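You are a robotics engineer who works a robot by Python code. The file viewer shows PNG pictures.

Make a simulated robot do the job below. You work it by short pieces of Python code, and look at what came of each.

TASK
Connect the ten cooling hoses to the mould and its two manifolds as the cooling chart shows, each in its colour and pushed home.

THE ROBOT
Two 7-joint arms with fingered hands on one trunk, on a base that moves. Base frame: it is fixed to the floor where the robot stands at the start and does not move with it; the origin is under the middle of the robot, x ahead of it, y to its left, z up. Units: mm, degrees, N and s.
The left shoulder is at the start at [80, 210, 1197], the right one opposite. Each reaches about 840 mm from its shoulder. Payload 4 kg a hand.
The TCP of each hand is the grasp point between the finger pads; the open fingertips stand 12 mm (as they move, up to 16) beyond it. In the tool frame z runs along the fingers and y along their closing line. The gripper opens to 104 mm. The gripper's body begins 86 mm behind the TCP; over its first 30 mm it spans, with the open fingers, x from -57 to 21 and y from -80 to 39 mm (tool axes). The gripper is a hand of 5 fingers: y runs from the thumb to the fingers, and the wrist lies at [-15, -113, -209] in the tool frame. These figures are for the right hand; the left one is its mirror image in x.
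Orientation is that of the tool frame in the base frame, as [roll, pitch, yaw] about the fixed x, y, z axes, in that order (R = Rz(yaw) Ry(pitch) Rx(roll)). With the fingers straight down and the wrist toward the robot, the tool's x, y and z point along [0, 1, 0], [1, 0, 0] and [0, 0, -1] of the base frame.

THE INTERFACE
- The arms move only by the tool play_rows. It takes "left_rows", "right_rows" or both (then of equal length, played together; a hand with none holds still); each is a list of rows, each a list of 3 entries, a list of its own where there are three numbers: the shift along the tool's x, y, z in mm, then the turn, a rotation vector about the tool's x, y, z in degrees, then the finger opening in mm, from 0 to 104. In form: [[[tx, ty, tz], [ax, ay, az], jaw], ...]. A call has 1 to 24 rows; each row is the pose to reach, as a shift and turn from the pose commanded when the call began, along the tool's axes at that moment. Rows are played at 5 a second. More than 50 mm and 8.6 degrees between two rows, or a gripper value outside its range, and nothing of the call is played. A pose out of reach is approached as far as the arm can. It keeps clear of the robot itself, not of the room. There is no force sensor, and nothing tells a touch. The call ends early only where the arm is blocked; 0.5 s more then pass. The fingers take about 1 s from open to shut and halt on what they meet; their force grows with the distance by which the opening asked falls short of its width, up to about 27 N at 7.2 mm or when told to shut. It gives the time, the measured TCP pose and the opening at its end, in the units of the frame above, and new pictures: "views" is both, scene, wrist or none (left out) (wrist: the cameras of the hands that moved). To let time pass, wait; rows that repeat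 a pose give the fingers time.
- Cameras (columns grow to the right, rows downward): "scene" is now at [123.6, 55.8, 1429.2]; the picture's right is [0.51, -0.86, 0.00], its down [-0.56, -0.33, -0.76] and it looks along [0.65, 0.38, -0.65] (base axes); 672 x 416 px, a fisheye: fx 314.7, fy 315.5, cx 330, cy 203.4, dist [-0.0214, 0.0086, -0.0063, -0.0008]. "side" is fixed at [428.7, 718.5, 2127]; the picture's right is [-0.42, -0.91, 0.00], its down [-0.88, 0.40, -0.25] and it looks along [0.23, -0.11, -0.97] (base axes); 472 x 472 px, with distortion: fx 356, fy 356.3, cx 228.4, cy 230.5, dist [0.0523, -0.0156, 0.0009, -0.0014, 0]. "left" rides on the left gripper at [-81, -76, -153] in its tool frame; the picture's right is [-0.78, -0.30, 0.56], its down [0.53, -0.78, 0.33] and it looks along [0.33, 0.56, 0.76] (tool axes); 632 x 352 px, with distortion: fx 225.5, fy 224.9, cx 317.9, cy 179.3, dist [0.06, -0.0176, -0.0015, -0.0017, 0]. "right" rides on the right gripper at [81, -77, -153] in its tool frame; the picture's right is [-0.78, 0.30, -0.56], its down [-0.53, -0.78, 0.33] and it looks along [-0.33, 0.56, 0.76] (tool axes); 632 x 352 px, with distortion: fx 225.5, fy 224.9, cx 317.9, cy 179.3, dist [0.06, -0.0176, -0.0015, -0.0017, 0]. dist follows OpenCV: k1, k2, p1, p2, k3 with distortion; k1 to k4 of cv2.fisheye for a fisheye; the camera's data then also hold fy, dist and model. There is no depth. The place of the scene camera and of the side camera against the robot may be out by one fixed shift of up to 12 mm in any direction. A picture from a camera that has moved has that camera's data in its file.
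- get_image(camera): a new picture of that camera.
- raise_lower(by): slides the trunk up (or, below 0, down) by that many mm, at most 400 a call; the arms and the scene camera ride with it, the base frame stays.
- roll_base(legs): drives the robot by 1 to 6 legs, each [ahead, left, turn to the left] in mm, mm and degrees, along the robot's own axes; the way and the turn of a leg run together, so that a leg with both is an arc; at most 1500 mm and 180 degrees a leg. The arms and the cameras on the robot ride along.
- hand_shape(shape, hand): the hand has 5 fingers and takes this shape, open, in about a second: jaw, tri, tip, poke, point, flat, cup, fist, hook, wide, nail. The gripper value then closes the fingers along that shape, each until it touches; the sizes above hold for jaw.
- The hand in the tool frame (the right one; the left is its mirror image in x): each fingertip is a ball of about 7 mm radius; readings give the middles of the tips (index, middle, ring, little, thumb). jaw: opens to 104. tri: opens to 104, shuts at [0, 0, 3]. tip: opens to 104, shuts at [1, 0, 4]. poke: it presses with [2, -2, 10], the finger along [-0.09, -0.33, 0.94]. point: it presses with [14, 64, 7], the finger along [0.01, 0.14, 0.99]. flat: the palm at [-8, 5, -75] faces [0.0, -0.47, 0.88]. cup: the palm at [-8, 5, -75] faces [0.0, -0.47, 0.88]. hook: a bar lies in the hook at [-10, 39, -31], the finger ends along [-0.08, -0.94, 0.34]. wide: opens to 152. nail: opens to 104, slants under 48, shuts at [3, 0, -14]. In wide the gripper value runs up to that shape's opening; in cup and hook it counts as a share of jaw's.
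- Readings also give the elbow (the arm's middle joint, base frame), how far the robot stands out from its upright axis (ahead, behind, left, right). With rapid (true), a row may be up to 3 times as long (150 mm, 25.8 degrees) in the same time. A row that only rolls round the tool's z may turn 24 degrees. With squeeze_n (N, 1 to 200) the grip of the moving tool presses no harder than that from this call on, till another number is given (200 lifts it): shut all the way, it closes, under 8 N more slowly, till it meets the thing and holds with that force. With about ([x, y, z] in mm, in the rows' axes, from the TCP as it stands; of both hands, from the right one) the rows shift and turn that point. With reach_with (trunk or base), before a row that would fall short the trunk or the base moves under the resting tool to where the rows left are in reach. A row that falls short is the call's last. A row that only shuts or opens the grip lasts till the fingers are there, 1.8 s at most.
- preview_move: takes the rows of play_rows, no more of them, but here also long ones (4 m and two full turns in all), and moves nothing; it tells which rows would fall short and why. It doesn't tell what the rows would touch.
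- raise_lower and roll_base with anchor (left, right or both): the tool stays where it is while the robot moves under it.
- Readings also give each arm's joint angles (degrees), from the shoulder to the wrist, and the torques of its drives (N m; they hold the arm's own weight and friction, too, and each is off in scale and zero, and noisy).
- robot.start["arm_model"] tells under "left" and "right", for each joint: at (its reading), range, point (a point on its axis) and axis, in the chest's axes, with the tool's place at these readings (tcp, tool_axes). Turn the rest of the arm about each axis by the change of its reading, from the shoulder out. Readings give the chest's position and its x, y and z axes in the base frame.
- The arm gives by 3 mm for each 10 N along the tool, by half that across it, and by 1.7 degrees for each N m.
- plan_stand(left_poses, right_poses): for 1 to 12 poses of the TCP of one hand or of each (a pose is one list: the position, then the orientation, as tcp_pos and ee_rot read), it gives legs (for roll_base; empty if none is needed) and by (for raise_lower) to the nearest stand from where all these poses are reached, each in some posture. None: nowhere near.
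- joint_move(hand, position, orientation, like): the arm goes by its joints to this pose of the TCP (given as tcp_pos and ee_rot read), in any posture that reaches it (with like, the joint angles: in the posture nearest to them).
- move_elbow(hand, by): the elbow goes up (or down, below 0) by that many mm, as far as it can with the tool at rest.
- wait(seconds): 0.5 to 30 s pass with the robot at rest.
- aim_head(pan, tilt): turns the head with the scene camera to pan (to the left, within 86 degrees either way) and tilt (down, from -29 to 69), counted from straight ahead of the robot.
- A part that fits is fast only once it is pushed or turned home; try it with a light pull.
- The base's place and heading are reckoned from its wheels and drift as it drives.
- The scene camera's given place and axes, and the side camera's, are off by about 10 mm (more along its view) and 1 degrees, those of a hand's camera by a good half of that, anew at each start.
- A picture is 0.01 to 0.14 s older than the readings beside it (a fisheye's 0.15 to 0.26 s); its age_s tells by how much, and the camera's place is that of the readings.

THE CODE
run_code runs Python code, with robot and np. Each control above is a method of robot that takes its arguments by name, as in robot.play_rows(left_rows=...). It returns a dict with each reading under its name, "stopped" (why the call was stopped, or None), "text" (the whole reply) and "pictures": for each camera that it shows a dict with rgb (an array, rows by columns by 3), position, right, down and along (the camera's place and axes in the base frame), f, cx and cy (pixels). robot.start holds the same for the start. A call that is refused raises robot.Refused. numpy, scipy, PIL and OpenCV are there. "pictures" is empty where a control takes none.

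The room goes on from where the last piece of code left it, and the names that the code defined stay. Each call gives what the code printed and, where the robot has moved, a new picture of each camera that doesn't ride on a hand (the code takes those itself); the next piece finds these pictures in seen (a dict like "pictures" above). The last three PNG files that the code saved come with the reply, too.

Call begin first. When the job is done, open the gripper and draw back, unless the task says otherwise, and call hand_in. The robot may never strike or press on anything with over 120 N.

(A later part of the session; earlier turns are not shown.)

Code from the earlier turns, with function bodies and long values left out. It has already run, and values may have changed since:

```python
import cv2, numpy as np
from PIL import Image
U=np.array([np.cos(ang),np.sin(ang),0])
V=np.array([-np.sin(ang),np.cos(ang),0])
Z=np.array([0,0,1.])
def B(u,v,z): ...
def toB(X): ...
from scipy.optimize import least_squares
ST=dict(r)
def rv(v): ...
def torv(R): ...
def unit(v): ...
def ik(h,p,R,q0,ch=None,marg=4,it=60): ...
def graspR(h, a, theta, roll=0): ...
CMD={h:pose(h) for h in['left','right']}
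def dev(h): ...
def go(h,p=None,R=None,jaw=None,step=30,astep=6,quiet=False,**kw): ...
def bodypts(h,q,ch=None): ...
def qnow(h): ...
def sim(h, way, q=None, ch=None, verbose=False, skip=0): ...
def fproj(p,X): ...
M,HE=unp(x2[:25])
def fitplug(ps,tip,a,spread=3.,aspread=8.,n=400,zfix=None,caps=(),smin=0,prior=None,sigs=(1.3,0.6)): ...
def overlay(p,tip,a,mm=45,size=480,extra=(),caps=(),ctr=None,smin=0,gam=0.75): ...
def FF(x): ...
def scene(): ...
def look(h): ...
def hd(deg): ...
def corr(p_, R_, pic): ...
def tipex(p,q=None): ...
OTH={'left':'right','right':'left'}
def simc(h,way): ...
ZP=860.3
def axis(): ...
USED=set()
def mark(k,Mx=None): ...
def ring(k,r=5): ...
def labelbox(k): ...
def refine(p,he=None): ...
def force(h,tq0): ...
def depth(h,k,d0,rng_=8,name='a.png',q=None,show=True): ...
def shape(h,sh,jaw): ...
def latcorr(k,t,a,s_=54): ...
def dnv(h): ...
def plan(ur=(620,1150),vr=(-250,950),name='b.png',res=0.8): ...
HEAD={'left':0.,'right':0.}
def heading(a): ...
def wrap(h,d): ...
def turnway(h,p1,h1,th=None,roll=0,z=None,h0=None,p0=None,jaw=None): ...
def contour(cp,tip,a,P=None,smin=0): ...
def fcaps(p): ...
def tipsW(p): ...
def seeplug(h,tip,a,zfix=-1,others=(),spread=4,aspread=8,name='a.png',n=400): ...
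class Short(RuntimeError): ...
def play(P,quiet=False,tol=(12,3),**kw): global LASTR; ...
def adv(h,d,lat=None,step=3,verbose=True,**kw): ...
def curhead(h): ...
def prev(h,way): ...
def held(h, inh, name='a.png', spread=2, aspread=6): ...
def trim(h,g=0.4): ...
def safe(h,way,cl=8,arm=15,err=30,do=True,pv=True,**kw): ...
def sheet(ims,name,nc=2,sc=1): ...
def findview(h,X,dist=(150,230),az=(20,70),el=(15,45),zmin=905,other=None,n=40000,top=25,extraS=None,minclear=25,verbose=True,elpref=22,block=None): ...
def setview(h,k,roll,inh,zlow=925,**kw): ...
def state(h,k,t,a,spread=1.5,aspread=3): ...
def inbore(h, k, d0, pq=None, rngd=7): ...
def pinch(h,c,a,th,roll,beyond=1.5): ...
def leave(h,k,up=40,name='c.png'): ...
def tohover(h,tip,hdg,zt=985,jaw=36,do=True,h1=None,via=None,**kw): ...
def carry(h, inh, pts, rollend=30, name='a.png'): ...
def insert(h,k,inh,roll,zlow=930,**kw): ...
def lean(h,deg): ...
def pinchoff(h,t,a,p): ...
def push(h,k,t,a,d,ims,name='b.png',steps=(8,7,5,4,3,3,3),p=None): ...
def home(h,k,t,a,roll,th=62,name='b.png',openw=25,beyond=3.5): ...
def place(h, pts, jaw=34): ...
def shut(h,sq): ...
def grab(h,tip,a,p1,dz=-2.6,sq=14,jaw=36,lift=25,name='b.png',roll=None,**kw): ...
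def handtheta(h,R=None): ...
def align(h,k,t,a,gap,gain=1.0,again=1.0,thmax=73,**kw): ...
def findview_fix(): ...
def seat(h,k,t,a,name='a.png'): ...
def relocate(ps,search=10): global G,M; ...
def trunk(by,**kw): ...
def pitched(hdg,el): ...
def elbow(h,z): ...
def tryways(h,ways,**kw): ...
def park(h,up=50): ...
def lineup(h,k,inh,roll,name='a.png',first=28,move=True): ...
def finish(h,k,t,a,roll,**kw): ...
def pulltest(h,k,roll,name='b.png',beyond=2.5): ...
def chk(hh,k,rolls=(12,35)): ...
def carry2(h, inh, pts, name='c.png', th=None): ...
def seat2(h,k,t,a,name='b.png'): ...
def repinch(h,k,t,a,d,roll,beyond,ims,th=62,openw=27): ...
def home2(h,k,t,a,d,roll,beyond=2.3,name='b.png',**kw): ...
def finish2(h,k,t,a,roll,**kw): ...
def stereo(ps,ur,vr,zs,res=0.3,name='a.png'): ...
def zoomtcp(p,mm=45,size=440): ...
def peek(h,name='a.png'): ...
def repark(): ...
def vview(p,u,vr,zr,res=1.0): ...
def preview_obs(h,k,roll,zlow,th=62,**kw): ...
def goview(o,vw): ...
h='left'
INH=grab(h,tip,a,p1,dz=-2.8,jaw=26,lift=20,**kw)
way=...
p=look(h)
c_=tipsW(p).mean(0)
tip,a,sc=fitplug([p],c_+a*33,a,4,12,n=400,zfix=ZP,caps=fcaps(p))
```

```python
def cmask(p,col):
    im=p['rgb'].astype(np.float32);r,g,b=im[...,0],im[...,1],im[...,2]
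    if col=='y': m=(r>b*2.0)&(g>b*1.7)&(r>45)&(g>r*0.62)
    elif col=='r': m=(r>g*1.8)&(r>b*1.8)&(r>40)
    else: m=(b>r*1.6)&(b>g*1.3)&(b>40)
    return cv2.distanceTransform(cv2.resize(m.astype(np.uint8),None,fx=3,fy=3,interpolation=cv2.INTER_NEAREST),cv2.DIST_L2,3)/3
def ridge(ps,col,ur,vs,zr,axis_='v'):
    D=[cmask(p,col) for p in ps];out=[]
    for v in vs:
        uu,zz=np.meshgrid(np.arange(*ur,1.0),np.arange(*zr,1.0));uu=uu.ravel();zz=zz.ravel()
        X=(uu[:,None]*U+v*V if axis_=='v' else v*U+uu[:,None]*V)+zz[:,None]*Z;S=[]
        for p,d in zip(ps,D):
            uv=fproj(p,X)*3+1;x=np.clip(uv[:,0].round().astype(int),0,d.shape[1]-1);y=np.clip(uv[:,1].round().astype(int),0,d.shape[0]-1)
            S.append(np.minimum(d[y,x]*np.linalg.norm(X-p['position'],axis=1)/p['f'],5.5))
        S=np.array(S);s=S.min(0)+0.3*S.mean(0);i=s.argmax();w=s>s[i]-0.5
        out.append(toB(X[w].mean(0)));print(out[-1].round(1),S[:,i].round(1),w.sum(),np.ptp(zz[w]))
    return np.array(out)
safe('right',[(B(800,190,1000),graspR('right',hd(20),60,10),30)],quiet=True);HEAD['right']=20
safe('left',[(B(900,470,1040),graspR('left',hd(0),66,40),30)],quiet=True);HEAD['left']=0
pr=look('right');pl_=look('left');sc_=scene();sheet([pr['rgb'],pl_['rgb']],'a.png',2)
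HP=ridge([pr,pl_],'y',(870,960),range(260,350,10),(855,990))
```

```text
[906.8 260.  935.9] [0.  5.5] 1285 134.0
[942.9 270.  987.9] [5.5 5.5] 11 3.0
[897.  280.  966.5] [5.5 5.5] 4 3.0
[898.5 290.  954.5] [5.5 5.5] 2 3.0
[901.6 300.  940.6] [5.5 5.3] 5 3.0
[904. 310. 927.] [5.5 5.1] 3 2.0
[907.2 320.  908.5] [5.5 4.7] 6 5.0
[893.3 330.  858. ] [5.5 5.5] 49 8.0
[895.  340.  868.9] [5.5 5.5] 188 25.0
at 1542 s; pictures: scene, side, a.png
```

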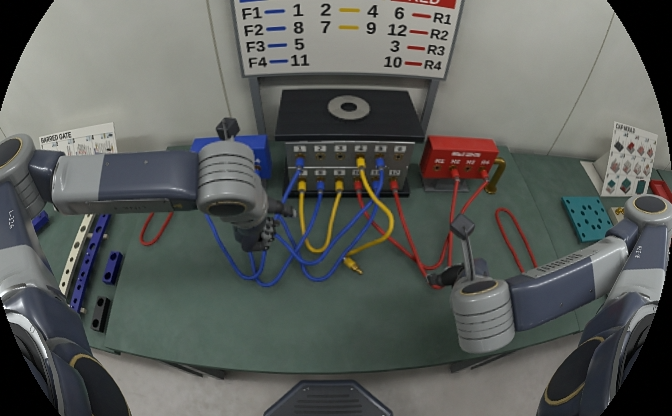

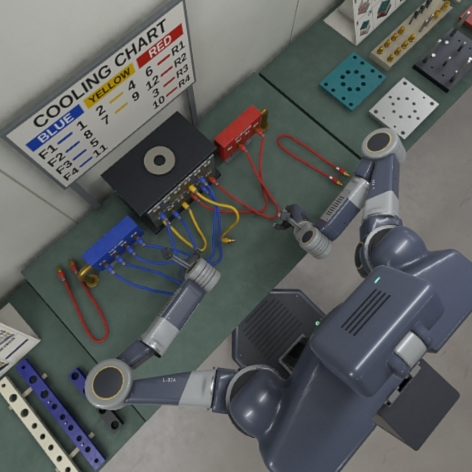

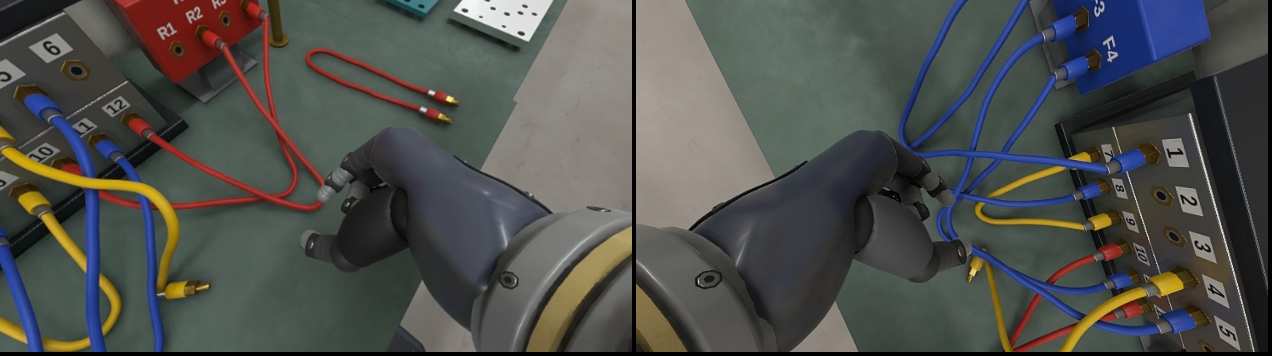

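```python
def graspD(h,a,dn,theta):
    a=unit(a);dn=unit(dn-a*(a@dn));t=np.radians(theta);z=np.cos(t)*a+np.sin(t)*dn;xi=np.sin(t)*a-np.cos(t)*dn
    x=xi if h=='right' else -xi;return np.c_[x,np.cross(z,x),z]
def pinchR(c,R,a,beyond):
    dn=unit(R[:,2]-a*(a@R[:,2]));return c+dn*beyond-R@np.array([0,-2.0,3.5]),R
dh=unit(B(-0.16,-0.58,0.80));c0=B(900,295,947.5)
for th in(30,40,50):
    R=graspD('right',U-dh*(U@dh),-dh,th);pp,R=pinchR(c0,R,dh,2.5)
    way=[(pp-R[:,2]*50,R,26),(pp,R,26),(B(880,280,1010),R,0),(B(925,280,1120),R,0)]
    print(th,simc('right',way),prev('right',way))
for hdg in(-90,-60,-40):
    R=graspD('left',-Z,hd(hdg),58);pp=B(915,290,1000)
    way=[(pp-hd(hdg)*70+Z*30,R,30),(pp,R,30)];w2=way+[(B(950,360,1030),graspR('left',U,58,35),0),(B(990,405,1010),graspR('left',U,58,14),0)]
    print(hdg,sim('left',way),sim('left',w2),prev('left',w2))
```

```text
30 {'clear': (59.2, 'table', 9), 'err': 0.0, 'marg': 4, 'q': [18, 93, -109, 120, -140, 106, 58], 'arm': 97} every row is in reach
40 {'clear': (69.6, 'table', 8), 'err': 0.3, 'marg': 4, 'q': [25, 94, -103, 122, -135, 99, 45], 'arm': 107} every row is in reach
50 {'clear': (76.9, 'table', 0), 'err': 0.1, 'marg': 4, 'q': [32, 86, -92, 121, -132, 100, 26], 'arm': 119} every row is in reach
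-90 {'clear': (31.2, 'mtop', 17), 'err': 0.0, 'marg': 20, 'q': [6, 67, -83, 40, -46, 90, 6]} {'clear': (31.2, 'mtop', 17), 'err': 0.0, 'marg': 20, 'q': [-4, 98, -123, 79, -105, 82, 11]} every row is in reach
-60 {'clear': (117.3, 'mtop', 17), 'err': 0.0, 'marg': 33, 'q': [27, 56, -84, 75, -62, 56, 33]} {'clear': (90.2, 'mtop', 1), 'err': 0.0, 'marg': 27, 'q': [-3, 96, -120, 79, -108, 84, 10]} every row is in reach
-40 {'clear': (136.4, 'table', 15), 'err': 0.0, 'marg': 34, 'q': [35, 48, -89, 91, -89, 37, 62]} {'clear': (90.2, 'mtop', 1), 'err': 0.0, 'marg': 28, 'q': [-1, 94, -117, 79, -111, 87, 9]} every row is in reach
at 1542 s; pictures: scene, side
```

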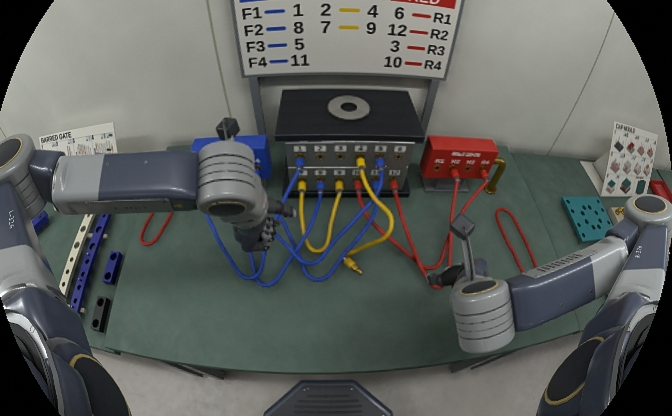

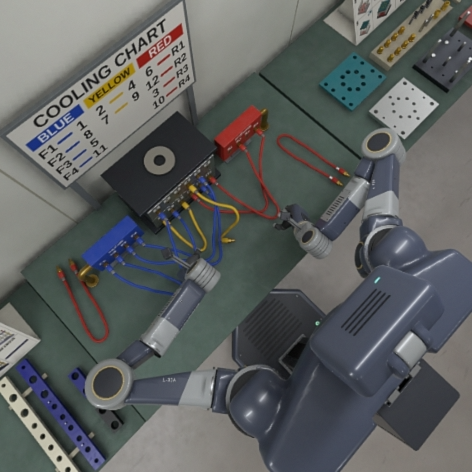

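```python
h='right';f=hd(18);R=graspD('right',f-dh*(f@dh),-dh,40);pp,R=pinchR(c0,R,dh,2.5)
print(safe(h,[(pp-R[:,2]*55,R,28)]))
pr=look('right');pl_=look('left');HP=ridge([pr,pl_],'y',(880,925),range(285,315,5),(915,970))
sheet([pr['rgb'],pl_['rgb']],'a.png',2)
```

```text
check {'clear': (88.2, 'table', 8), 'err': 25.3, 'marg': 4, 'q': [9, 80, -143, 118, -160, 98, 75], 'arm': 178} right hand would fall short: row 5, 6, 7, 8 (row 5: joint 3, 5 at its end (1 is at the shoulder); short by 5.0 mm and 3.0 degrees; another posture of the arm reaches the last pose; with reach_with the robot looks for a place from which the rows are in reach)
Traceback (most recent call last):
  File "code221", line 2, in <module>
    print(safe(h,[(pp-R[:,2]*55,R,28)]))
          ~~~~^^^^^^^^^^^^^^^^^^^^^^^^^
  File "code64", line 8, in safe
    if do: raise RuntimeError('path not safe')
           ^^^^^^^^^^^^^^^^^^^^^^^^^^^^^^^^^^^
RuntimeError: path not safe
at 1542 s; pictures: scene, side
```

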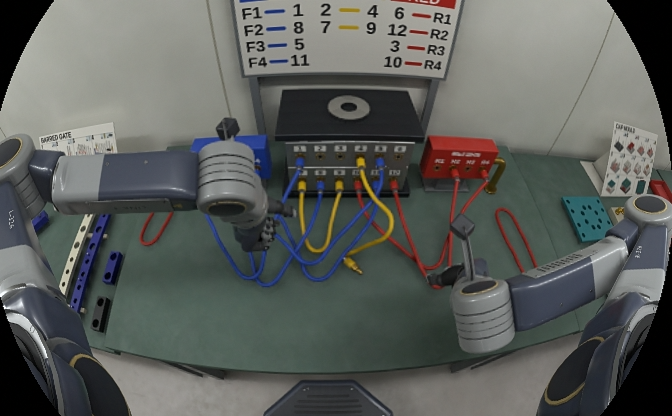

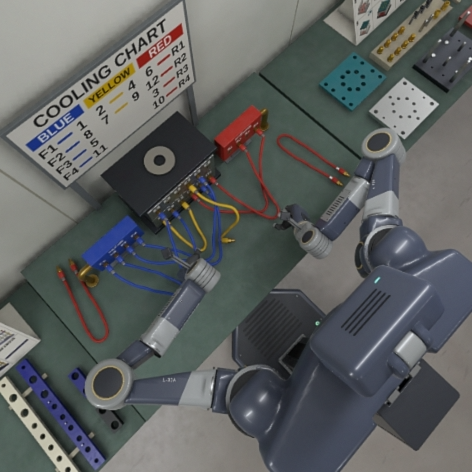

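```python
for hdg in(0,-15,-30):
  for th in(40,50):
    f=hd(hdg);R=graspD('right',f-dh*(f@dh),-dh,th);pp,R=pinchR(c0,R,dh,2.5);q=qnow('right');o=[]
    for P_ in(pp-R[:,2]*55,pp,B(885,280,1010),B(925,280,1120)):
        q,e=ik('right',P_,R,q,marg=10);o.append((q.round().astype(int).tolist(),round(e)))
    print(hdg,th,o)
```

```text
0 40 [([13, 79, -135, 118, -154, 97, 74], 0), ([11, 79, -134, 108, -153, 89, 69], 0), ([15, 87, -128, 119, -147, 94, 68], 0), ([22, 104, -109, 122, -128, 91, 52], 0)]
0 50 [([27, 79, -128, 122, -154, 90, 54], 0), ([23, 76, -126, 110, -153, 84, 50], 0), ([26, 84, -120, 121, -146, 89, 48], 0), ([31, 99, -99, 121, -124, 90, 33], 0)]
-15 40 [([18, 70, -118, 115, -148, 105, 63], 0), ([17, 70, -118, 104, -149, 96, 58], 0), ([20, 75, -112, 115, -143, 104, 56], 0), ([22, 93, -96, 114, -123, 105, 47], 0)]
-15 50 [([33, 59, -108, 118, -154, 105, 36], 0), ([29, 60, -108, 107, -154, 96, 35], 0), ([30, 65, -101, 117, -147, 105, 34], 0), ([27, 88, -88, 114, -121, 105, 31], 0)]
-30 40 [([15, 73, -110, 110, -132, 105, 66], 0), ([14, 72, -112, 99, -135, 97, 60], 0), ([18, 78, -106, 109, -128, 104, 59], 0), ([18, 97, -95, 106, -109, 105, 51], 0)]
-30 50 [([26, 67, -102, 113, -135, 105, 47], 0), ([23, 65, -104, 102, -138, 97, 42], 0), ([26, 71, -98, 111, -131, 105, 43], 0), ([24, 93, -88, 106, -108, 105, 38], 0)]
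at 1542 s; pictures: none, as the robot has not moved
```

```python
f=hd(-5);R=graspD('right',f-dh*(f@dh),-dh,45);pp,R=pinchR(c0,R,dh,2.5)
safe(h,[(pp-R[:,2]*45,R,28)])
pr=look('right');pl_=look('left');HP=ridge([pr,pl_],'y',(880,925),range(285,315,5),(915,970))
sheet([pr['rgb'],pl_['rgb']],'a.png',2)
```

```text
right at [862.5 276.8 969.4] dev [-0.6 -1.5 -1.5] [ 0.  -0.1 -0.1] w 27.6 q [  23   75 -126  119 -153   96   59] elb [ 790.   48. 1237.]
[897.7 285.  958.5] [4.5 5.5] 6 5.0
[898.  290.  953.5] [4.3 5.4] 4 3.0
[900.2 295.  945.5] [4.3 5.1] 4 3.0
[902.3 300.  937.5] [4.4 4.7] 8 6.0
[904.  305.  930.7] [4.  5.1] 3 3.0
[905.7 310.  926.5] [2.5 4.5] 6 5.0
at 1544 s; pictures: scene, side, a.png
```

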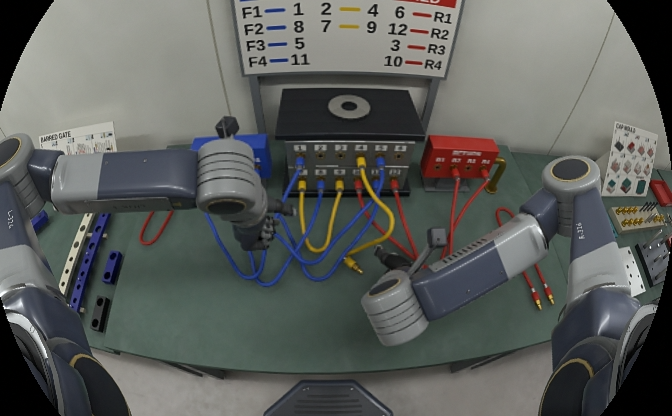

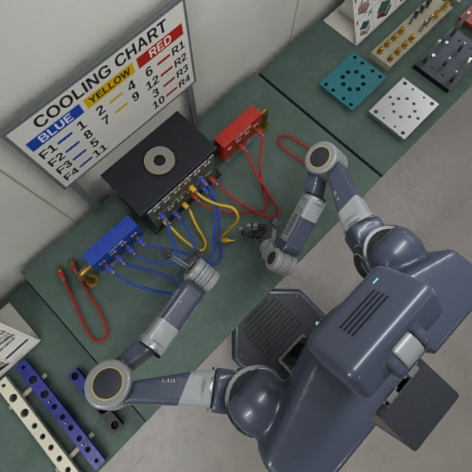

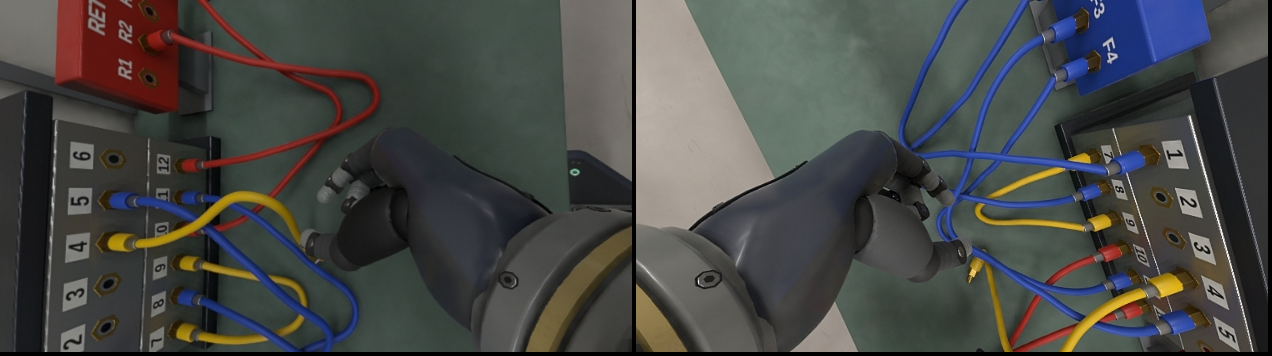

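```python
c0=B(901.3,298,941);pp,R=corr(*pinchR(c0,R,dh,2.5),pr)
go(h,pp,R,step=10,quiet=True);shut(h,9);peek(h,'b.png')
safe(h,[(B(885,268,975),None,None),(B(900,262,1040),None,None),(B(920,268,1105),None,None)],step=14,quiet=True)
robot.wait(seconds=1);pr,pl_=peek(h)
```

```text
gap 5.3 [901.8 296.8 941.6] [2.  1.1 1. ]
gap 3.4 [ 920.6  267.9 1105.4] [ 1.  -0.1  0.6]
at 1555 s; pictures: scene, side, b.png, a.png
```

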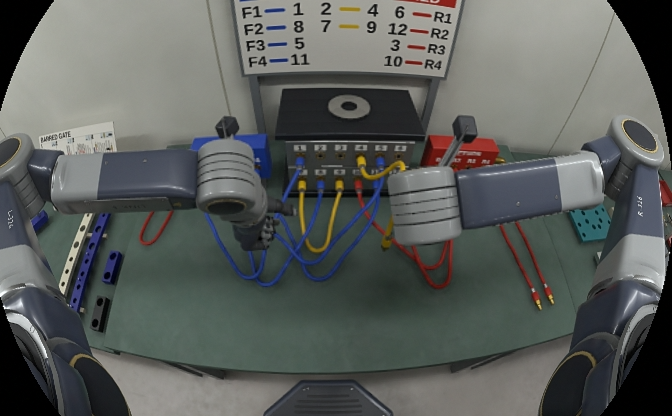

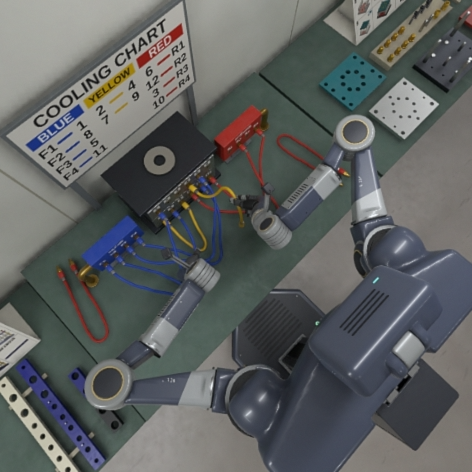

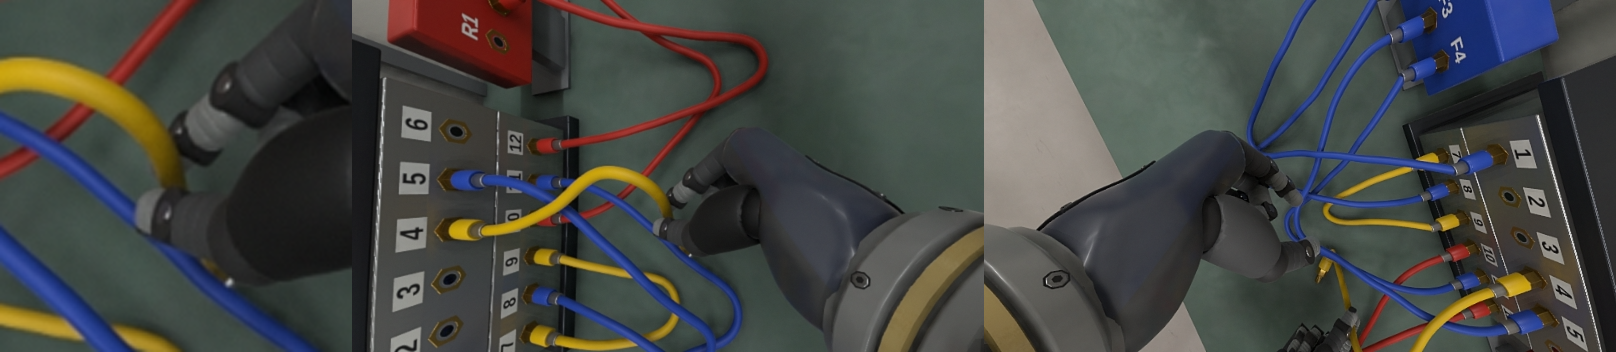

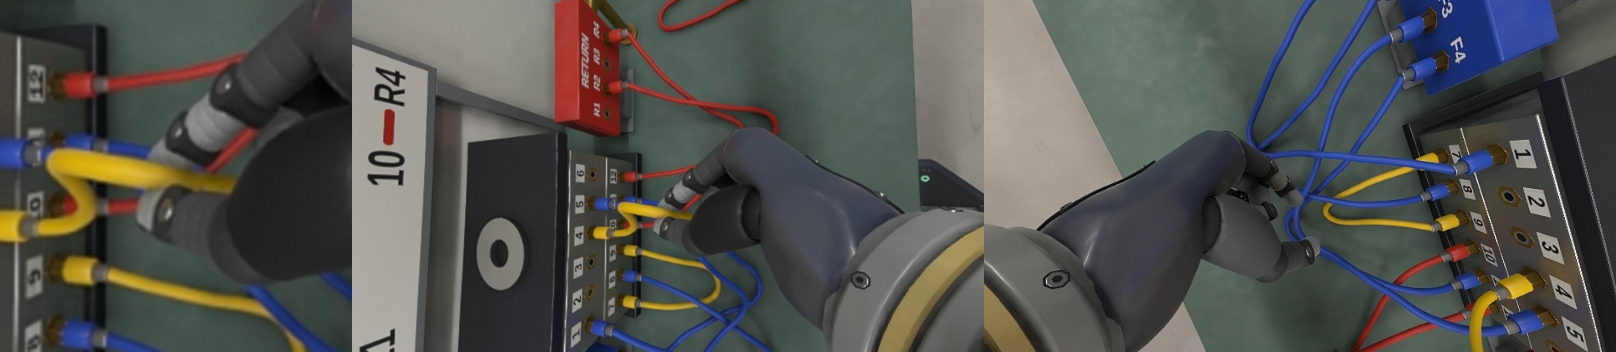

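```python
h='left';RL=graspD('left',-Z,hd(-65),58)
print(safe(h,[(B(860,420,1030),RL,30)],arm=20))
pl_=look('left');pr=look('right');sc_=scene()
Image.fromarray(np.hstack([cv2.resize(pl_['rgb'],None,fx=1.5,fy=1.5),cv2.resize(sc_['rgb'][170:290,330:450],(528,528),interpolation=cv2.INTER_CUBIC)])).save('a.png')
```

```text
left at [ 859.7  418.8 1029.1] dev [-0.3 -1.2 -0.9] [-0.  -0.2  0.2] w 26.6 q [ 54  60 -92  92 -56  70  29] elb [ 665.  819. 1154.]
{'clear': (154.5, 'Fplugs', 15), 'err': 0.0, 'marg': 33, 'q': [54, 60, -92, 91, -56, 70, 28], 'arm': 131}
at 1561 s; pictures: scene, side, a.png
```

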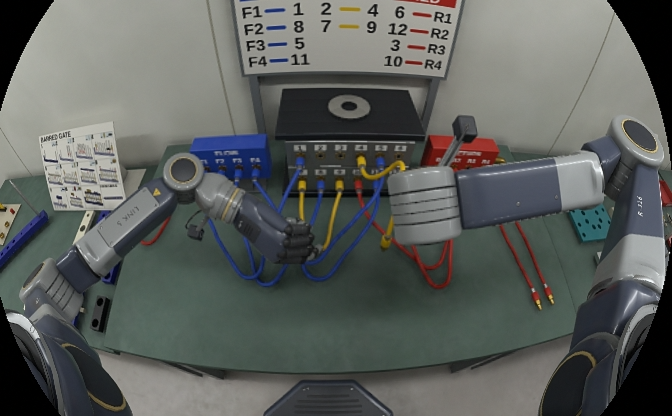

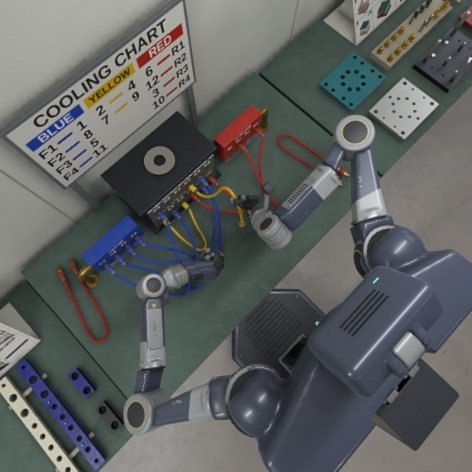

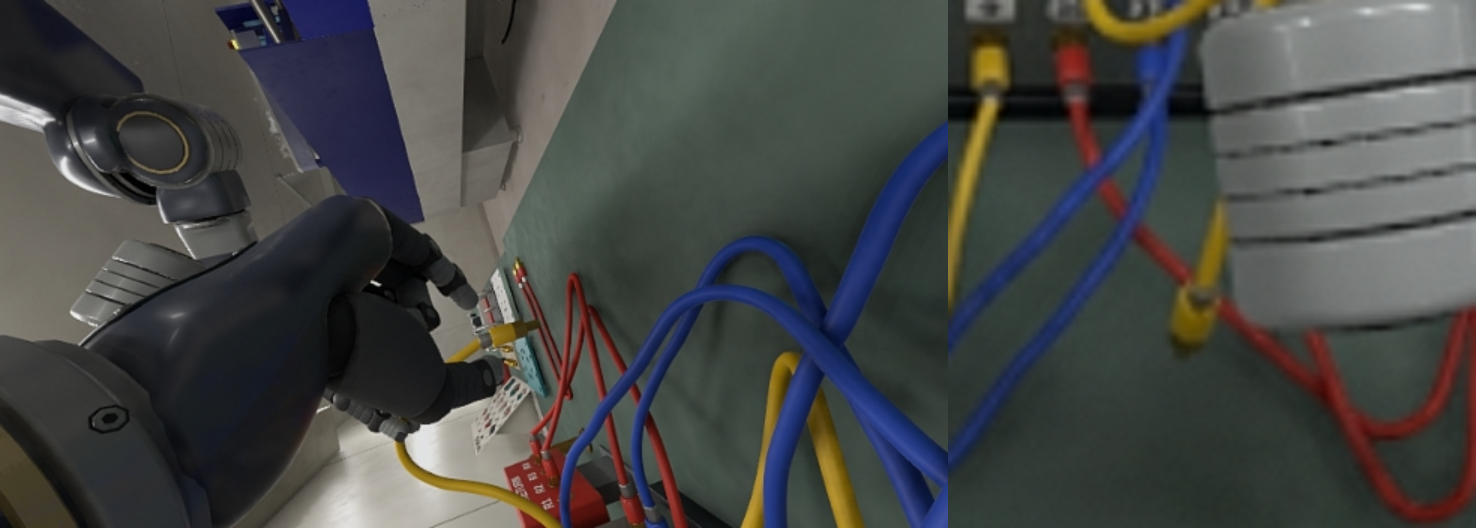

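```python
def tri2(obs,x0):
    f_=least_squares(lambda x:np.concatenate([fproj(p,[x])[0]-np.array(uv) for p,uv in obs]),x0);print('tri',toB(f_.x),f_.fun.round(1));return f_.x
cs=tri2([(pl_,(336,223.5)),(sc_,(385.5,241.5))],B(860,280,1000))
tip,a,sc=fitplug([pl_],cs-Z*37,-Z,3,6,n=400,caps=fcaps(pl_),prior=lambda t_,a_:0.5*np.sum(((t_-a_*37-cs)/3)**2)+0.5*(np.degrees(np.arccos(min(1,-a_[2])))/4)**2)
print(toB(tip),toB(a),sc,len(pl_['ob']),pl_['d'])
Image.fromarray(np.hstack([overlay(pl_,tip,a,size=352),overlay(sc_,tip,a,size=352)])).save('a.png')
pp,R=pinchR(tip-a*41,RL,a,2.0);print(simc(h,[(pp,R,30)]))
```

```text
tri [ 868.2  416.7 1014.5] [  0.   0. -72.  72.]
[874.2 416.9 977.5] [ 0.1  0.  -1. ] 27.83583237218044 2 [-0.1 -0.6 -0.  -0.  -0.2 -0. ]
{'clear': (156.7, 'table', 15), 'err': 0.0, 'marg': 45, 'q': [52, 60, -92, 88, -56, 70, 27], 'arm': 143}
at 1561 s; pictures: a.png
```

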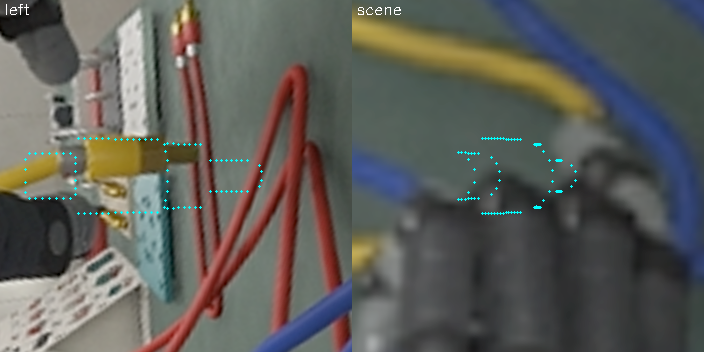

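```python
def tri2(obs,x0):
    f_=least_squares(lambda x:np.concatenate([np.ravel(fproj(p,np.array([x,x])))[:2]-np.array(uv) for p,uv in obs]),x0);print('tri',toB(f_.x),f_.fun.round(1));return f_.x
cs=tri2([(pl_,(336,223.5)),(sc_,(385.5,241.5))],B(860,280,1000))
def fithang(ps,cs,sd=3):
    tip,a,sc=fitplug(ps,cs-Z*37,-Z,3,5,n=400,caps=fcaps(ps[0]),prior=lambda t_,a_:0.5*np.sum(((t_-a_*37-cs)/sd)**2)+0.5*(np.degrees(np.arccos(min(1,-a_[2])))/3)**2)
    print(toB(tip-a*37),toB(a).round(2),sc,len(ps[0]['ob']),ps[0]['d']);return tip,a
tip,a=fithang([pl_],cs)
Image.fromarray(np.hstack([overlay(pl_,tip,a,size=352),overlay(sc_,tip,a,size=352)])).save('a.png')
pp,R=pinchR(tip-a*41,RL,a,2.0);print(simc(h,[(pp,R,30)]))
```

```text
tri [873.6 281.5 995.6] [ 0.2 -0.8  0.  -1.1]
[872.6 280.6 997.4] [ 0.  0. -1.] 55.714418197537746 2 [-0.1 -0.6 -0.  -0.  -0.2 -0. ]
{'clear': (139.7, 'table', 15), 'err': 0.0, 'marg': 49, 'q': [29, 57, -90, 82, -60, 54, 34], 'arm': 22}
at 1561 s; pictures: a.png
```

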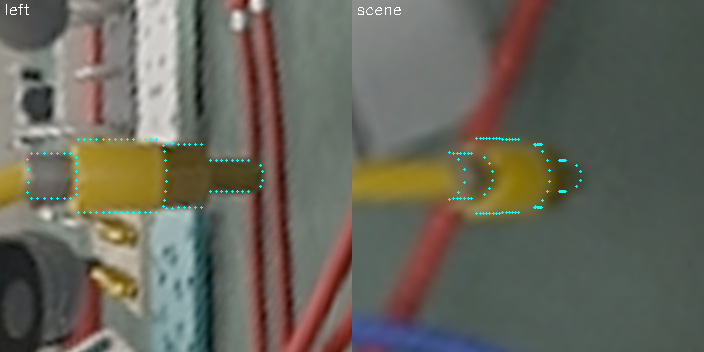

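```python
pp,R=corr(*pinchR(tip-a*41,RL,a,2.0),pl_)
safe(h,[(pp+R@unit(HE[h][0])*40,R,34)],arm=15,quiet=True)
pl_=look(h);tip,a=fithang([pl_],tip-a*37,sd=2.5);i0=overlay(pl_,tip,a,size=352,extra=tipex(pl_))
pp,R=corr(*pinchR(tip-a*41,RL,a,2.0),pl_);safe(h,[(pp,R,34)],arm=12,step=10,quiet=True)
pl_=look(h);tip,a=fithang([pl_],tip-a*37,sd=2);print(np.round(pinchoff(h,tip,a,pl_),1))
Image.fromarray(np.hstack([i0,overlay(pl_,tip,a,size=352,extra=tipex(pl_)),pl_['rgb']])).save('a.png')
```

```text
[874.1 280.1 997.6] [ 0. -0. -1.] 54.03166031985624 2 [ 0.  -0.7  0.5  0.  -0.2 -0.2]
[873.8 280.  998.8] [ 0.  0. -1.] 52.169213757391 1 [ 0.2 -0.3  0.2  0.1 -0.1 -0.3]
[39.8  2.6  1.  34.2]
at 1565 s; pictures: scene, side, a.png
```

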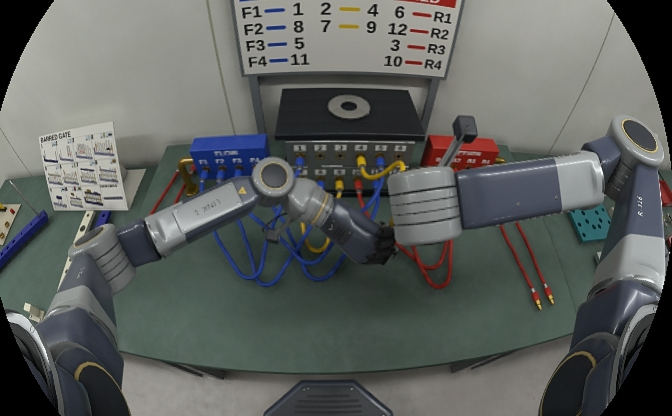

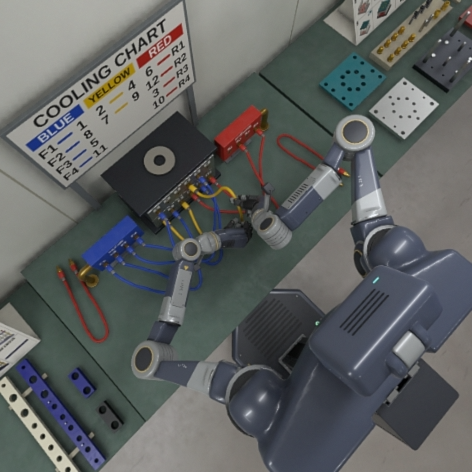

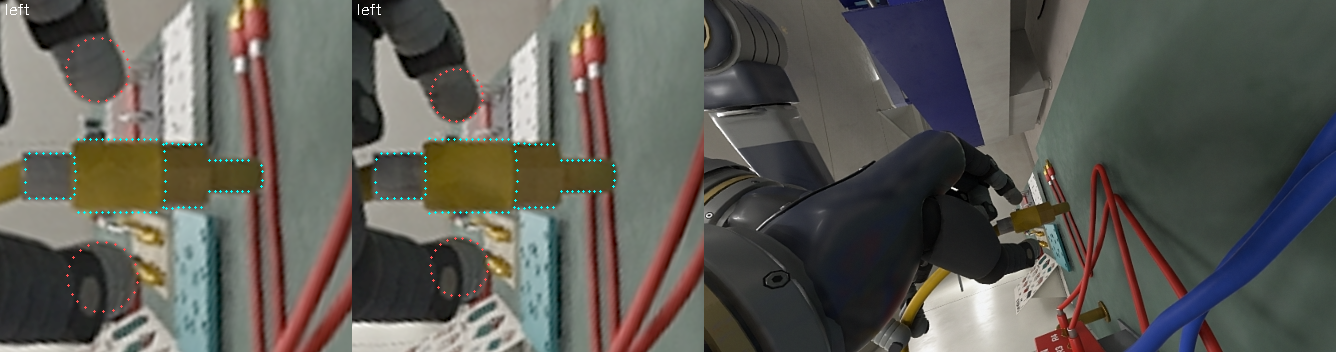

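```python
k='2';roll=13;v_=toB(M[k])[1]
q0=qnow('left');
def preview_obs(h,k,roll,zlow,th=62,q0=None,**kw):
    o=OTH[h];A=axis();Ss=[];q=qnow(h) if q0 is None else q0
    for p,R in(pinch(h,M[k]-A*115+Z*12,A,58,roll),pinch(h,M[k]-A*70,A,th,roll),pinch(h,M[k]-A*70,A,74,roll),pinch(h,M[k]-A*26,A,72,roll),pinch(h,M[k]-A*45,A,62,roll)):
        q,e=ik(h,p,R,q);Ss.append(bodypts(h,q))
    blk=np.array([np.r_[M[j]-A*s_,11] for j in USED if j!=k for s_ in(10,25,40,55,70)])
    kw={**dict(dist=(150,320),az=(40,72),el=(10,42),zmin=zlow,minclear=28,block=blk),**kw}
    return findview(o,M[k]-U*20,other=np.vstack(Ss),**kw)
vw=preview_obs(h,k,roll,1020,q0=np.array([10,95,-112,88,-116,88,5.]),n=60000)
shut(h,14);INH=held(h,(np.array([0,-2,2.5])+(CMD[h][1].T@a)*40,CMD[h][1].T@a),'b.png')
T=np.array(ST['left_fingertips'])[[0,4]];gp=np.linalg.norm(T[0]-T[1])-14;print(gp)
if gp>11:
    go('right',jaw=30,quiet=True);Rr=CMD['right'][1]
    go('right',CMD['right'][0]-Rr[:,2]*35+Z*10,step=12,quiet=True);safe('right',[(B(880,150,1130),None,None)],quiet=True,arm=10)
    INH=held(h,INH,'c.png',spread=2,aspread=9)
```

```text
view: tcp [ 911.  308. 1055.] cam [ 993.  160. 1153.] d 304 el 31 q [ 54.  76. -93.  92. -68.  68. -42.] 9226 25
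held c [-3.7 -1.5  2.6] theta 58.4 yaw -1.0 sc 42 w 12.6
13.36384475909772
held c [-4.1 -1.6  2.3] theta 58.2 yaw -0.8 sc 42 w 12.6
at 1572 s; pictures: scene, side, b.png, c.png
```

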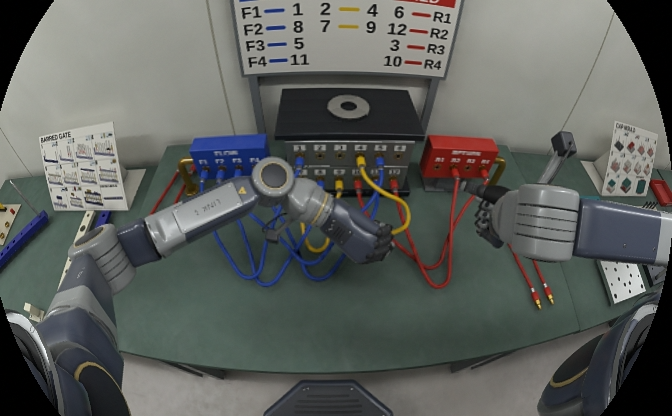

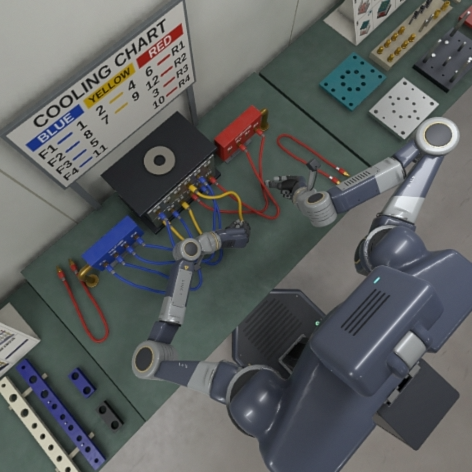

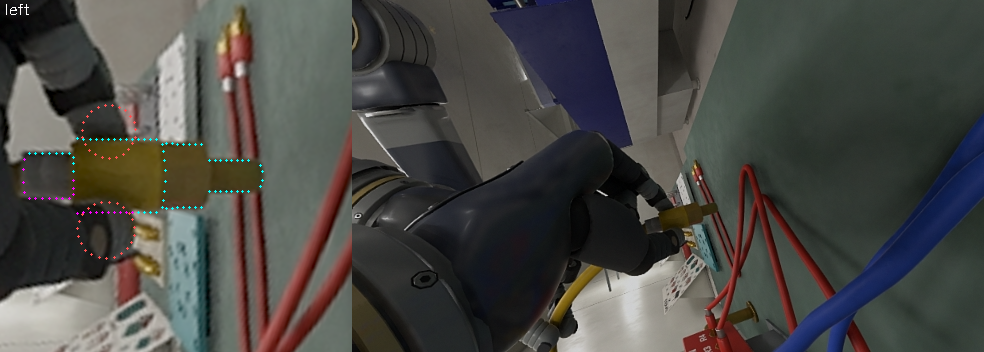

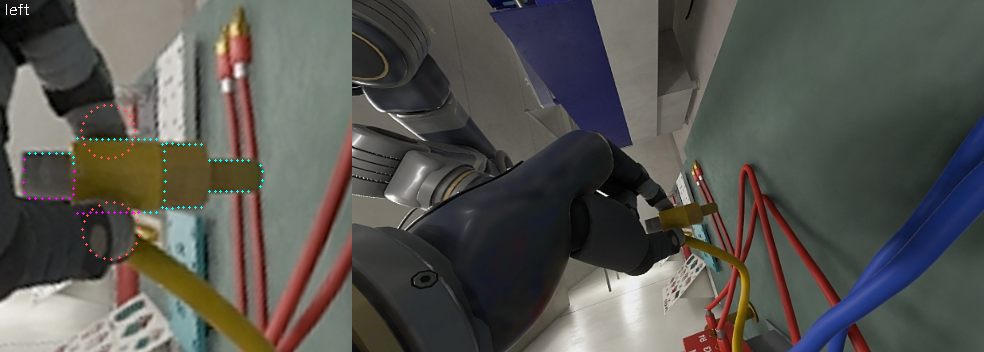

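```python
R1=graspR(h,U,58,35);Rm_=rv(0.5*torv(R1@RL.T))@RL
way=[(B(900,340,1025),Rm_,None),(B(945,385,1028),R1,None),(B(990,v_,1010),graspR(h,U,58,roll),None)]
safe(h,way,step=25,astep=7);HEAD[h]=0
INH=held(h,INH,'c.png',spread=2,aspread=9)
goview('right',vw)
t,a=lineup(h,k,INH,roll)
```

```text
left at [ 989.7  405.9 1008.9] dev [-0.3  0.6 -1.1] [0.1 0.2 0.1] w 12.3 q [  -4   98 -121   79 -106   84   10] elb [ 822.  590. 1353.]
held c [-7.  -1.3  2.2] theta 59.3 yaw -1.5 sc 44 w 12.3
right at [ 909.6  308.9 1055.9] dev [-1.1  0.6  1. ] [ 0.3 -0.1  0.2] w 31.0 q [ 54  73 -91  93 -71  70 -41] elb [ 677.  -67. 1212.]
tip [1068.8  414.6  993.9] head 12.1 pitch -3.4 sc 38 | in hand c [-6.7 -0.7  1.7] theta 58.8 yaw 10.5 w 12.3 t 1581.2
   rel [-30.9   9.3  -2.1] 9 10
tip [1082.4  396.3  997.1] head -8.3 pitch 1.5 sc 39 | in hand c [-6.1 -2.1  1.7] theta 58.2 yaw 1.4 w 10.9 t 1582.9
   rel [-17.3  -9.    1.1] 10 10
tip [1095.   405.8  995.3] head -3.0 pitch 0.4 sc 39 | in hand c [-5.9 -2.   1.7] theta 57.9 yaw 1.3 w 10.9 t 1583.8
   rel [-4.7  0.5 -0.7] 9 10
tip [1096.2  405.6  995.6] head -3.1 pitch 0.7 sc 39 | in hand c [-6.1 -1.9  2. ] theta 58.1 yaw 1.1 w 10.9 t 1584.3
   rel [-3.5  0.3 -0.5] 9 10
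at 1584 s; pictures: scene, side, c.png, a.png
```

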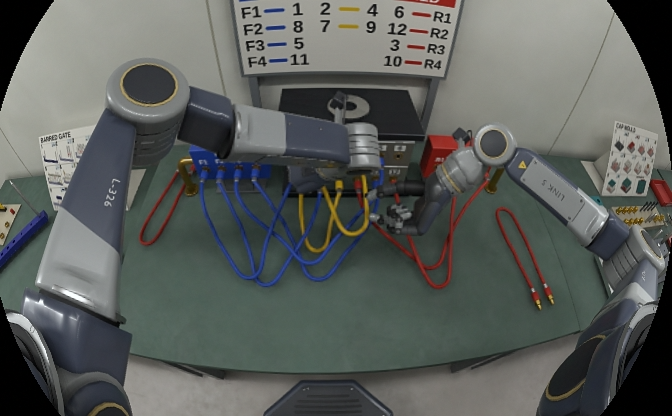

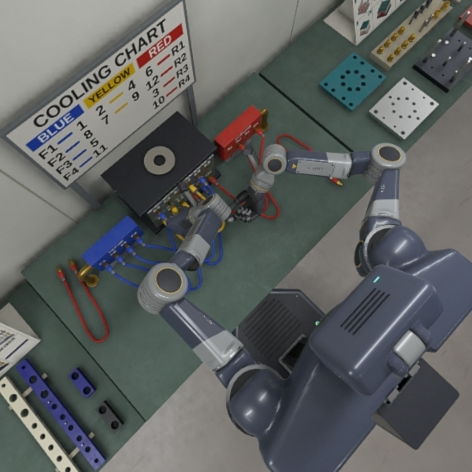

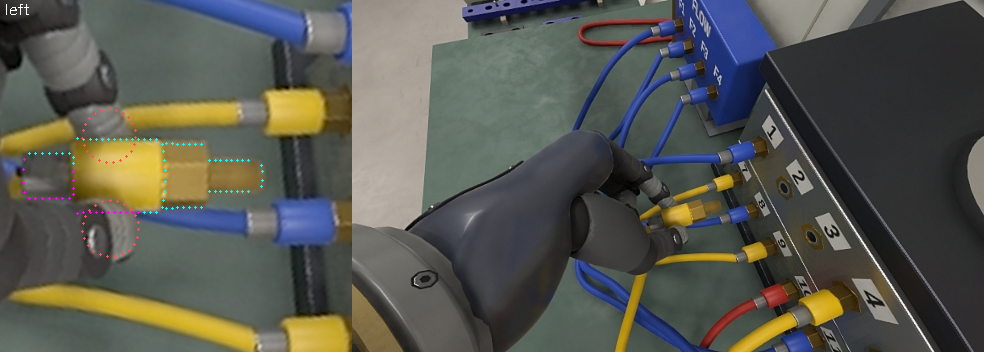

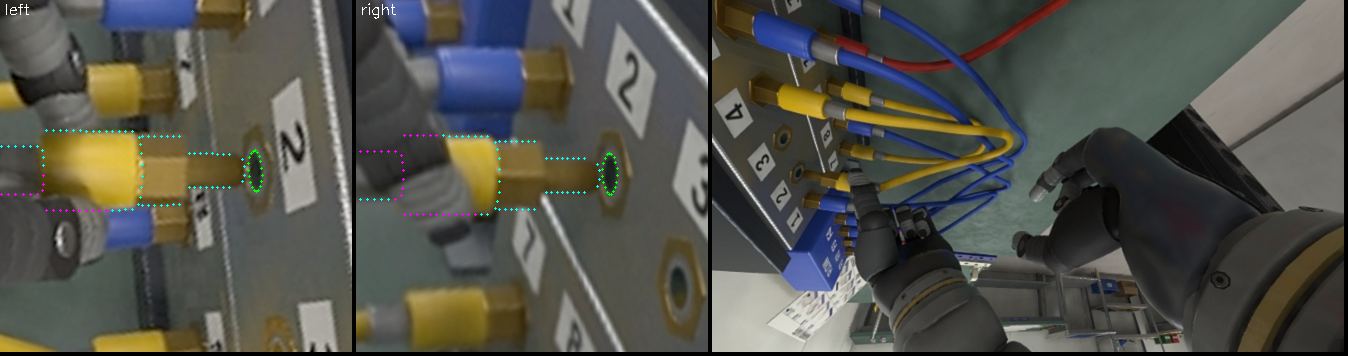

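```python
finish2(h,k,t,a,roll)
```

```text
2 depth 3.0 head -3.6 pitch 0.8 sc 0.42 marks 8 9 dev [-0.4  1.  -1. ] w 10.9
     grip [38.9  3.5  0.1 12.2]
  2 depth 4.6 head -2.6 pitch 1.1 sc 0.44 marks 8 9 dev [-1.5  1.3 -0.8] w 10.9
     grip [39.1  3.9 -0.4 12.6]
  2 depth 8.1 head -1.7 pitch 3.1 sc 0.39 marks 8 7 dev [-0.8  0.5 -1. ] w 11.5
     grip [38.4  3.2 -0.3 11.6]
  2 depth 8.3 head -1.2 pitch 2.6 sc 0.45 marks 8 6 dev [-0.2 -1.8  0.6] w 26.2
  2 depth 7.7 head -0.5 pitch 0.6 sc 0.63 marks 8 9 dev [-0.3 -1.   0.2] w 27.0
  2 depth 7.6 head -1.3 pitch 2.0 sc 0.62 marks 8 9 dev [ 0.8  0.1 -1. ] w 2.1
     pinch [55.1  2.   0.9  8.1]
  2 depth 8.5 head -1.6 pitch 1.3 sc 0.61 marks 8 9 dev [-3.3 -1.1 -1.5] w 1.6
     pinch [53.9  1.9  0.4  8. ]
  2 depth 9.4 head -1.2 pitch 1.9 sc 0.64 marks 8 8 dev [-7.4 -0.7 -1.6] w 1.2
     pinch [52.7  2.8  1.2  8.1]
  2 depth 10.5 head -2.0 pitch 0.9 sc 0.62 marks 8 7 dev [-9.2 -0.3 -1.4] w 1.3
     pinch [51.9  3.2  0.5  8.3]
  2 depth 13.9 head -1.2 pitch -0.1 sc 0.57 marks 7 7 dev [-10.    0.7  -3. ] w 1.3
     pinch [51.3  4.2  0.6  8.3]
  2 depth 14.1 head -1.2 pitch -0.2 sc 0.57 marks 7 6 dev [-12.4   0.6  -2.9] w 0.9
  2 depth 13.9 head -1.4 pitch -2.6 sc 0.57 marks 7 8 dev [ 6.1  0.5 -0.3] w 0.9
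  pull [-11.1   1.1   1.1]
  2 depth 13.9 head -0.1 pitch -2.9 sc 0.58 marks 4 6 dev [ 0.3 -1.5 -1.1] w 26.3
at 1601 s; pictures: scene, side, b.png, c.png
```

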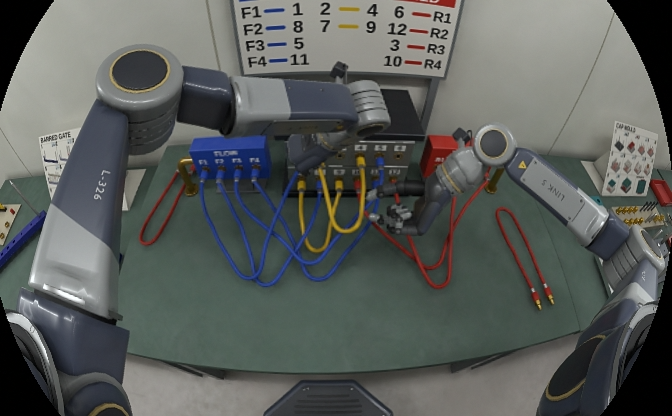

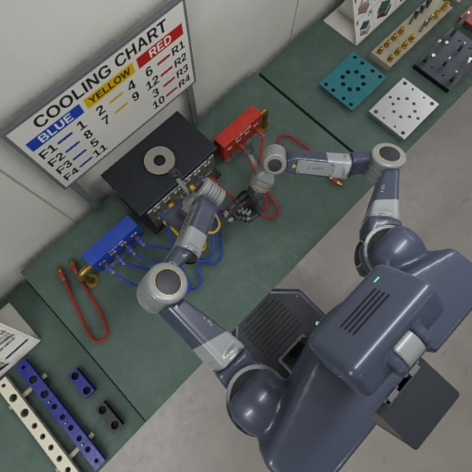

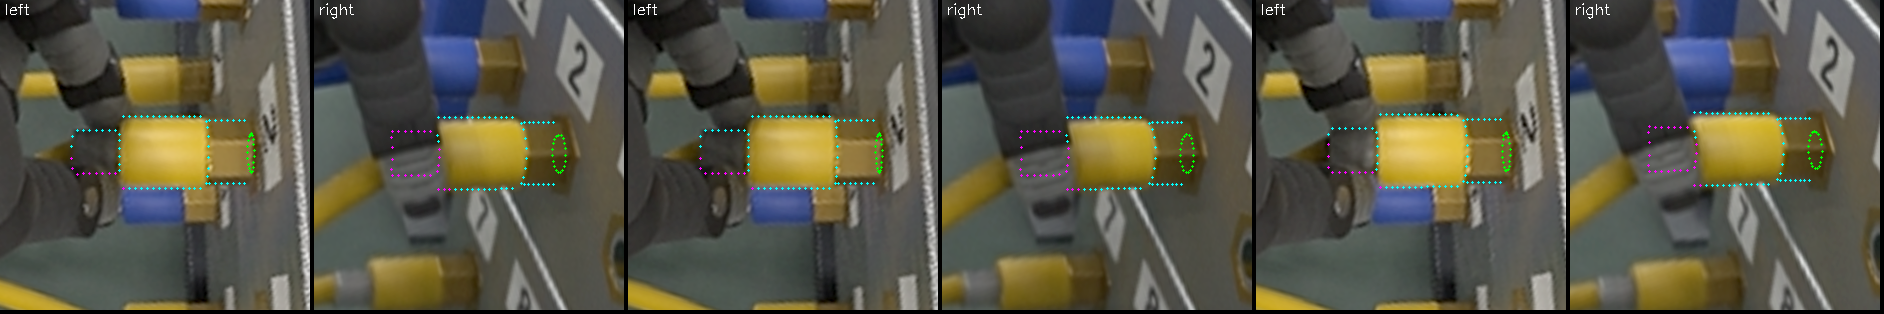

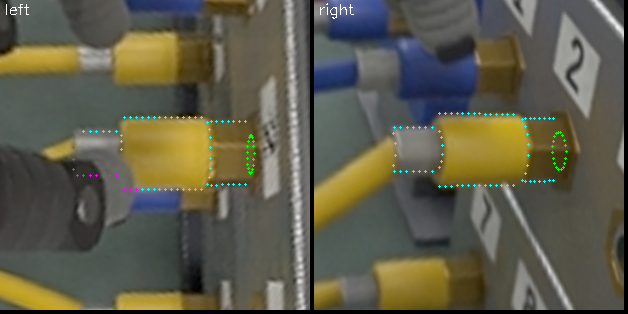

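```python
park('right');park('left');sc_=plan((620,1270),(-280,950),res=0.7)
```

```text
at 1607 s; pictures: scene, side, b.png
```

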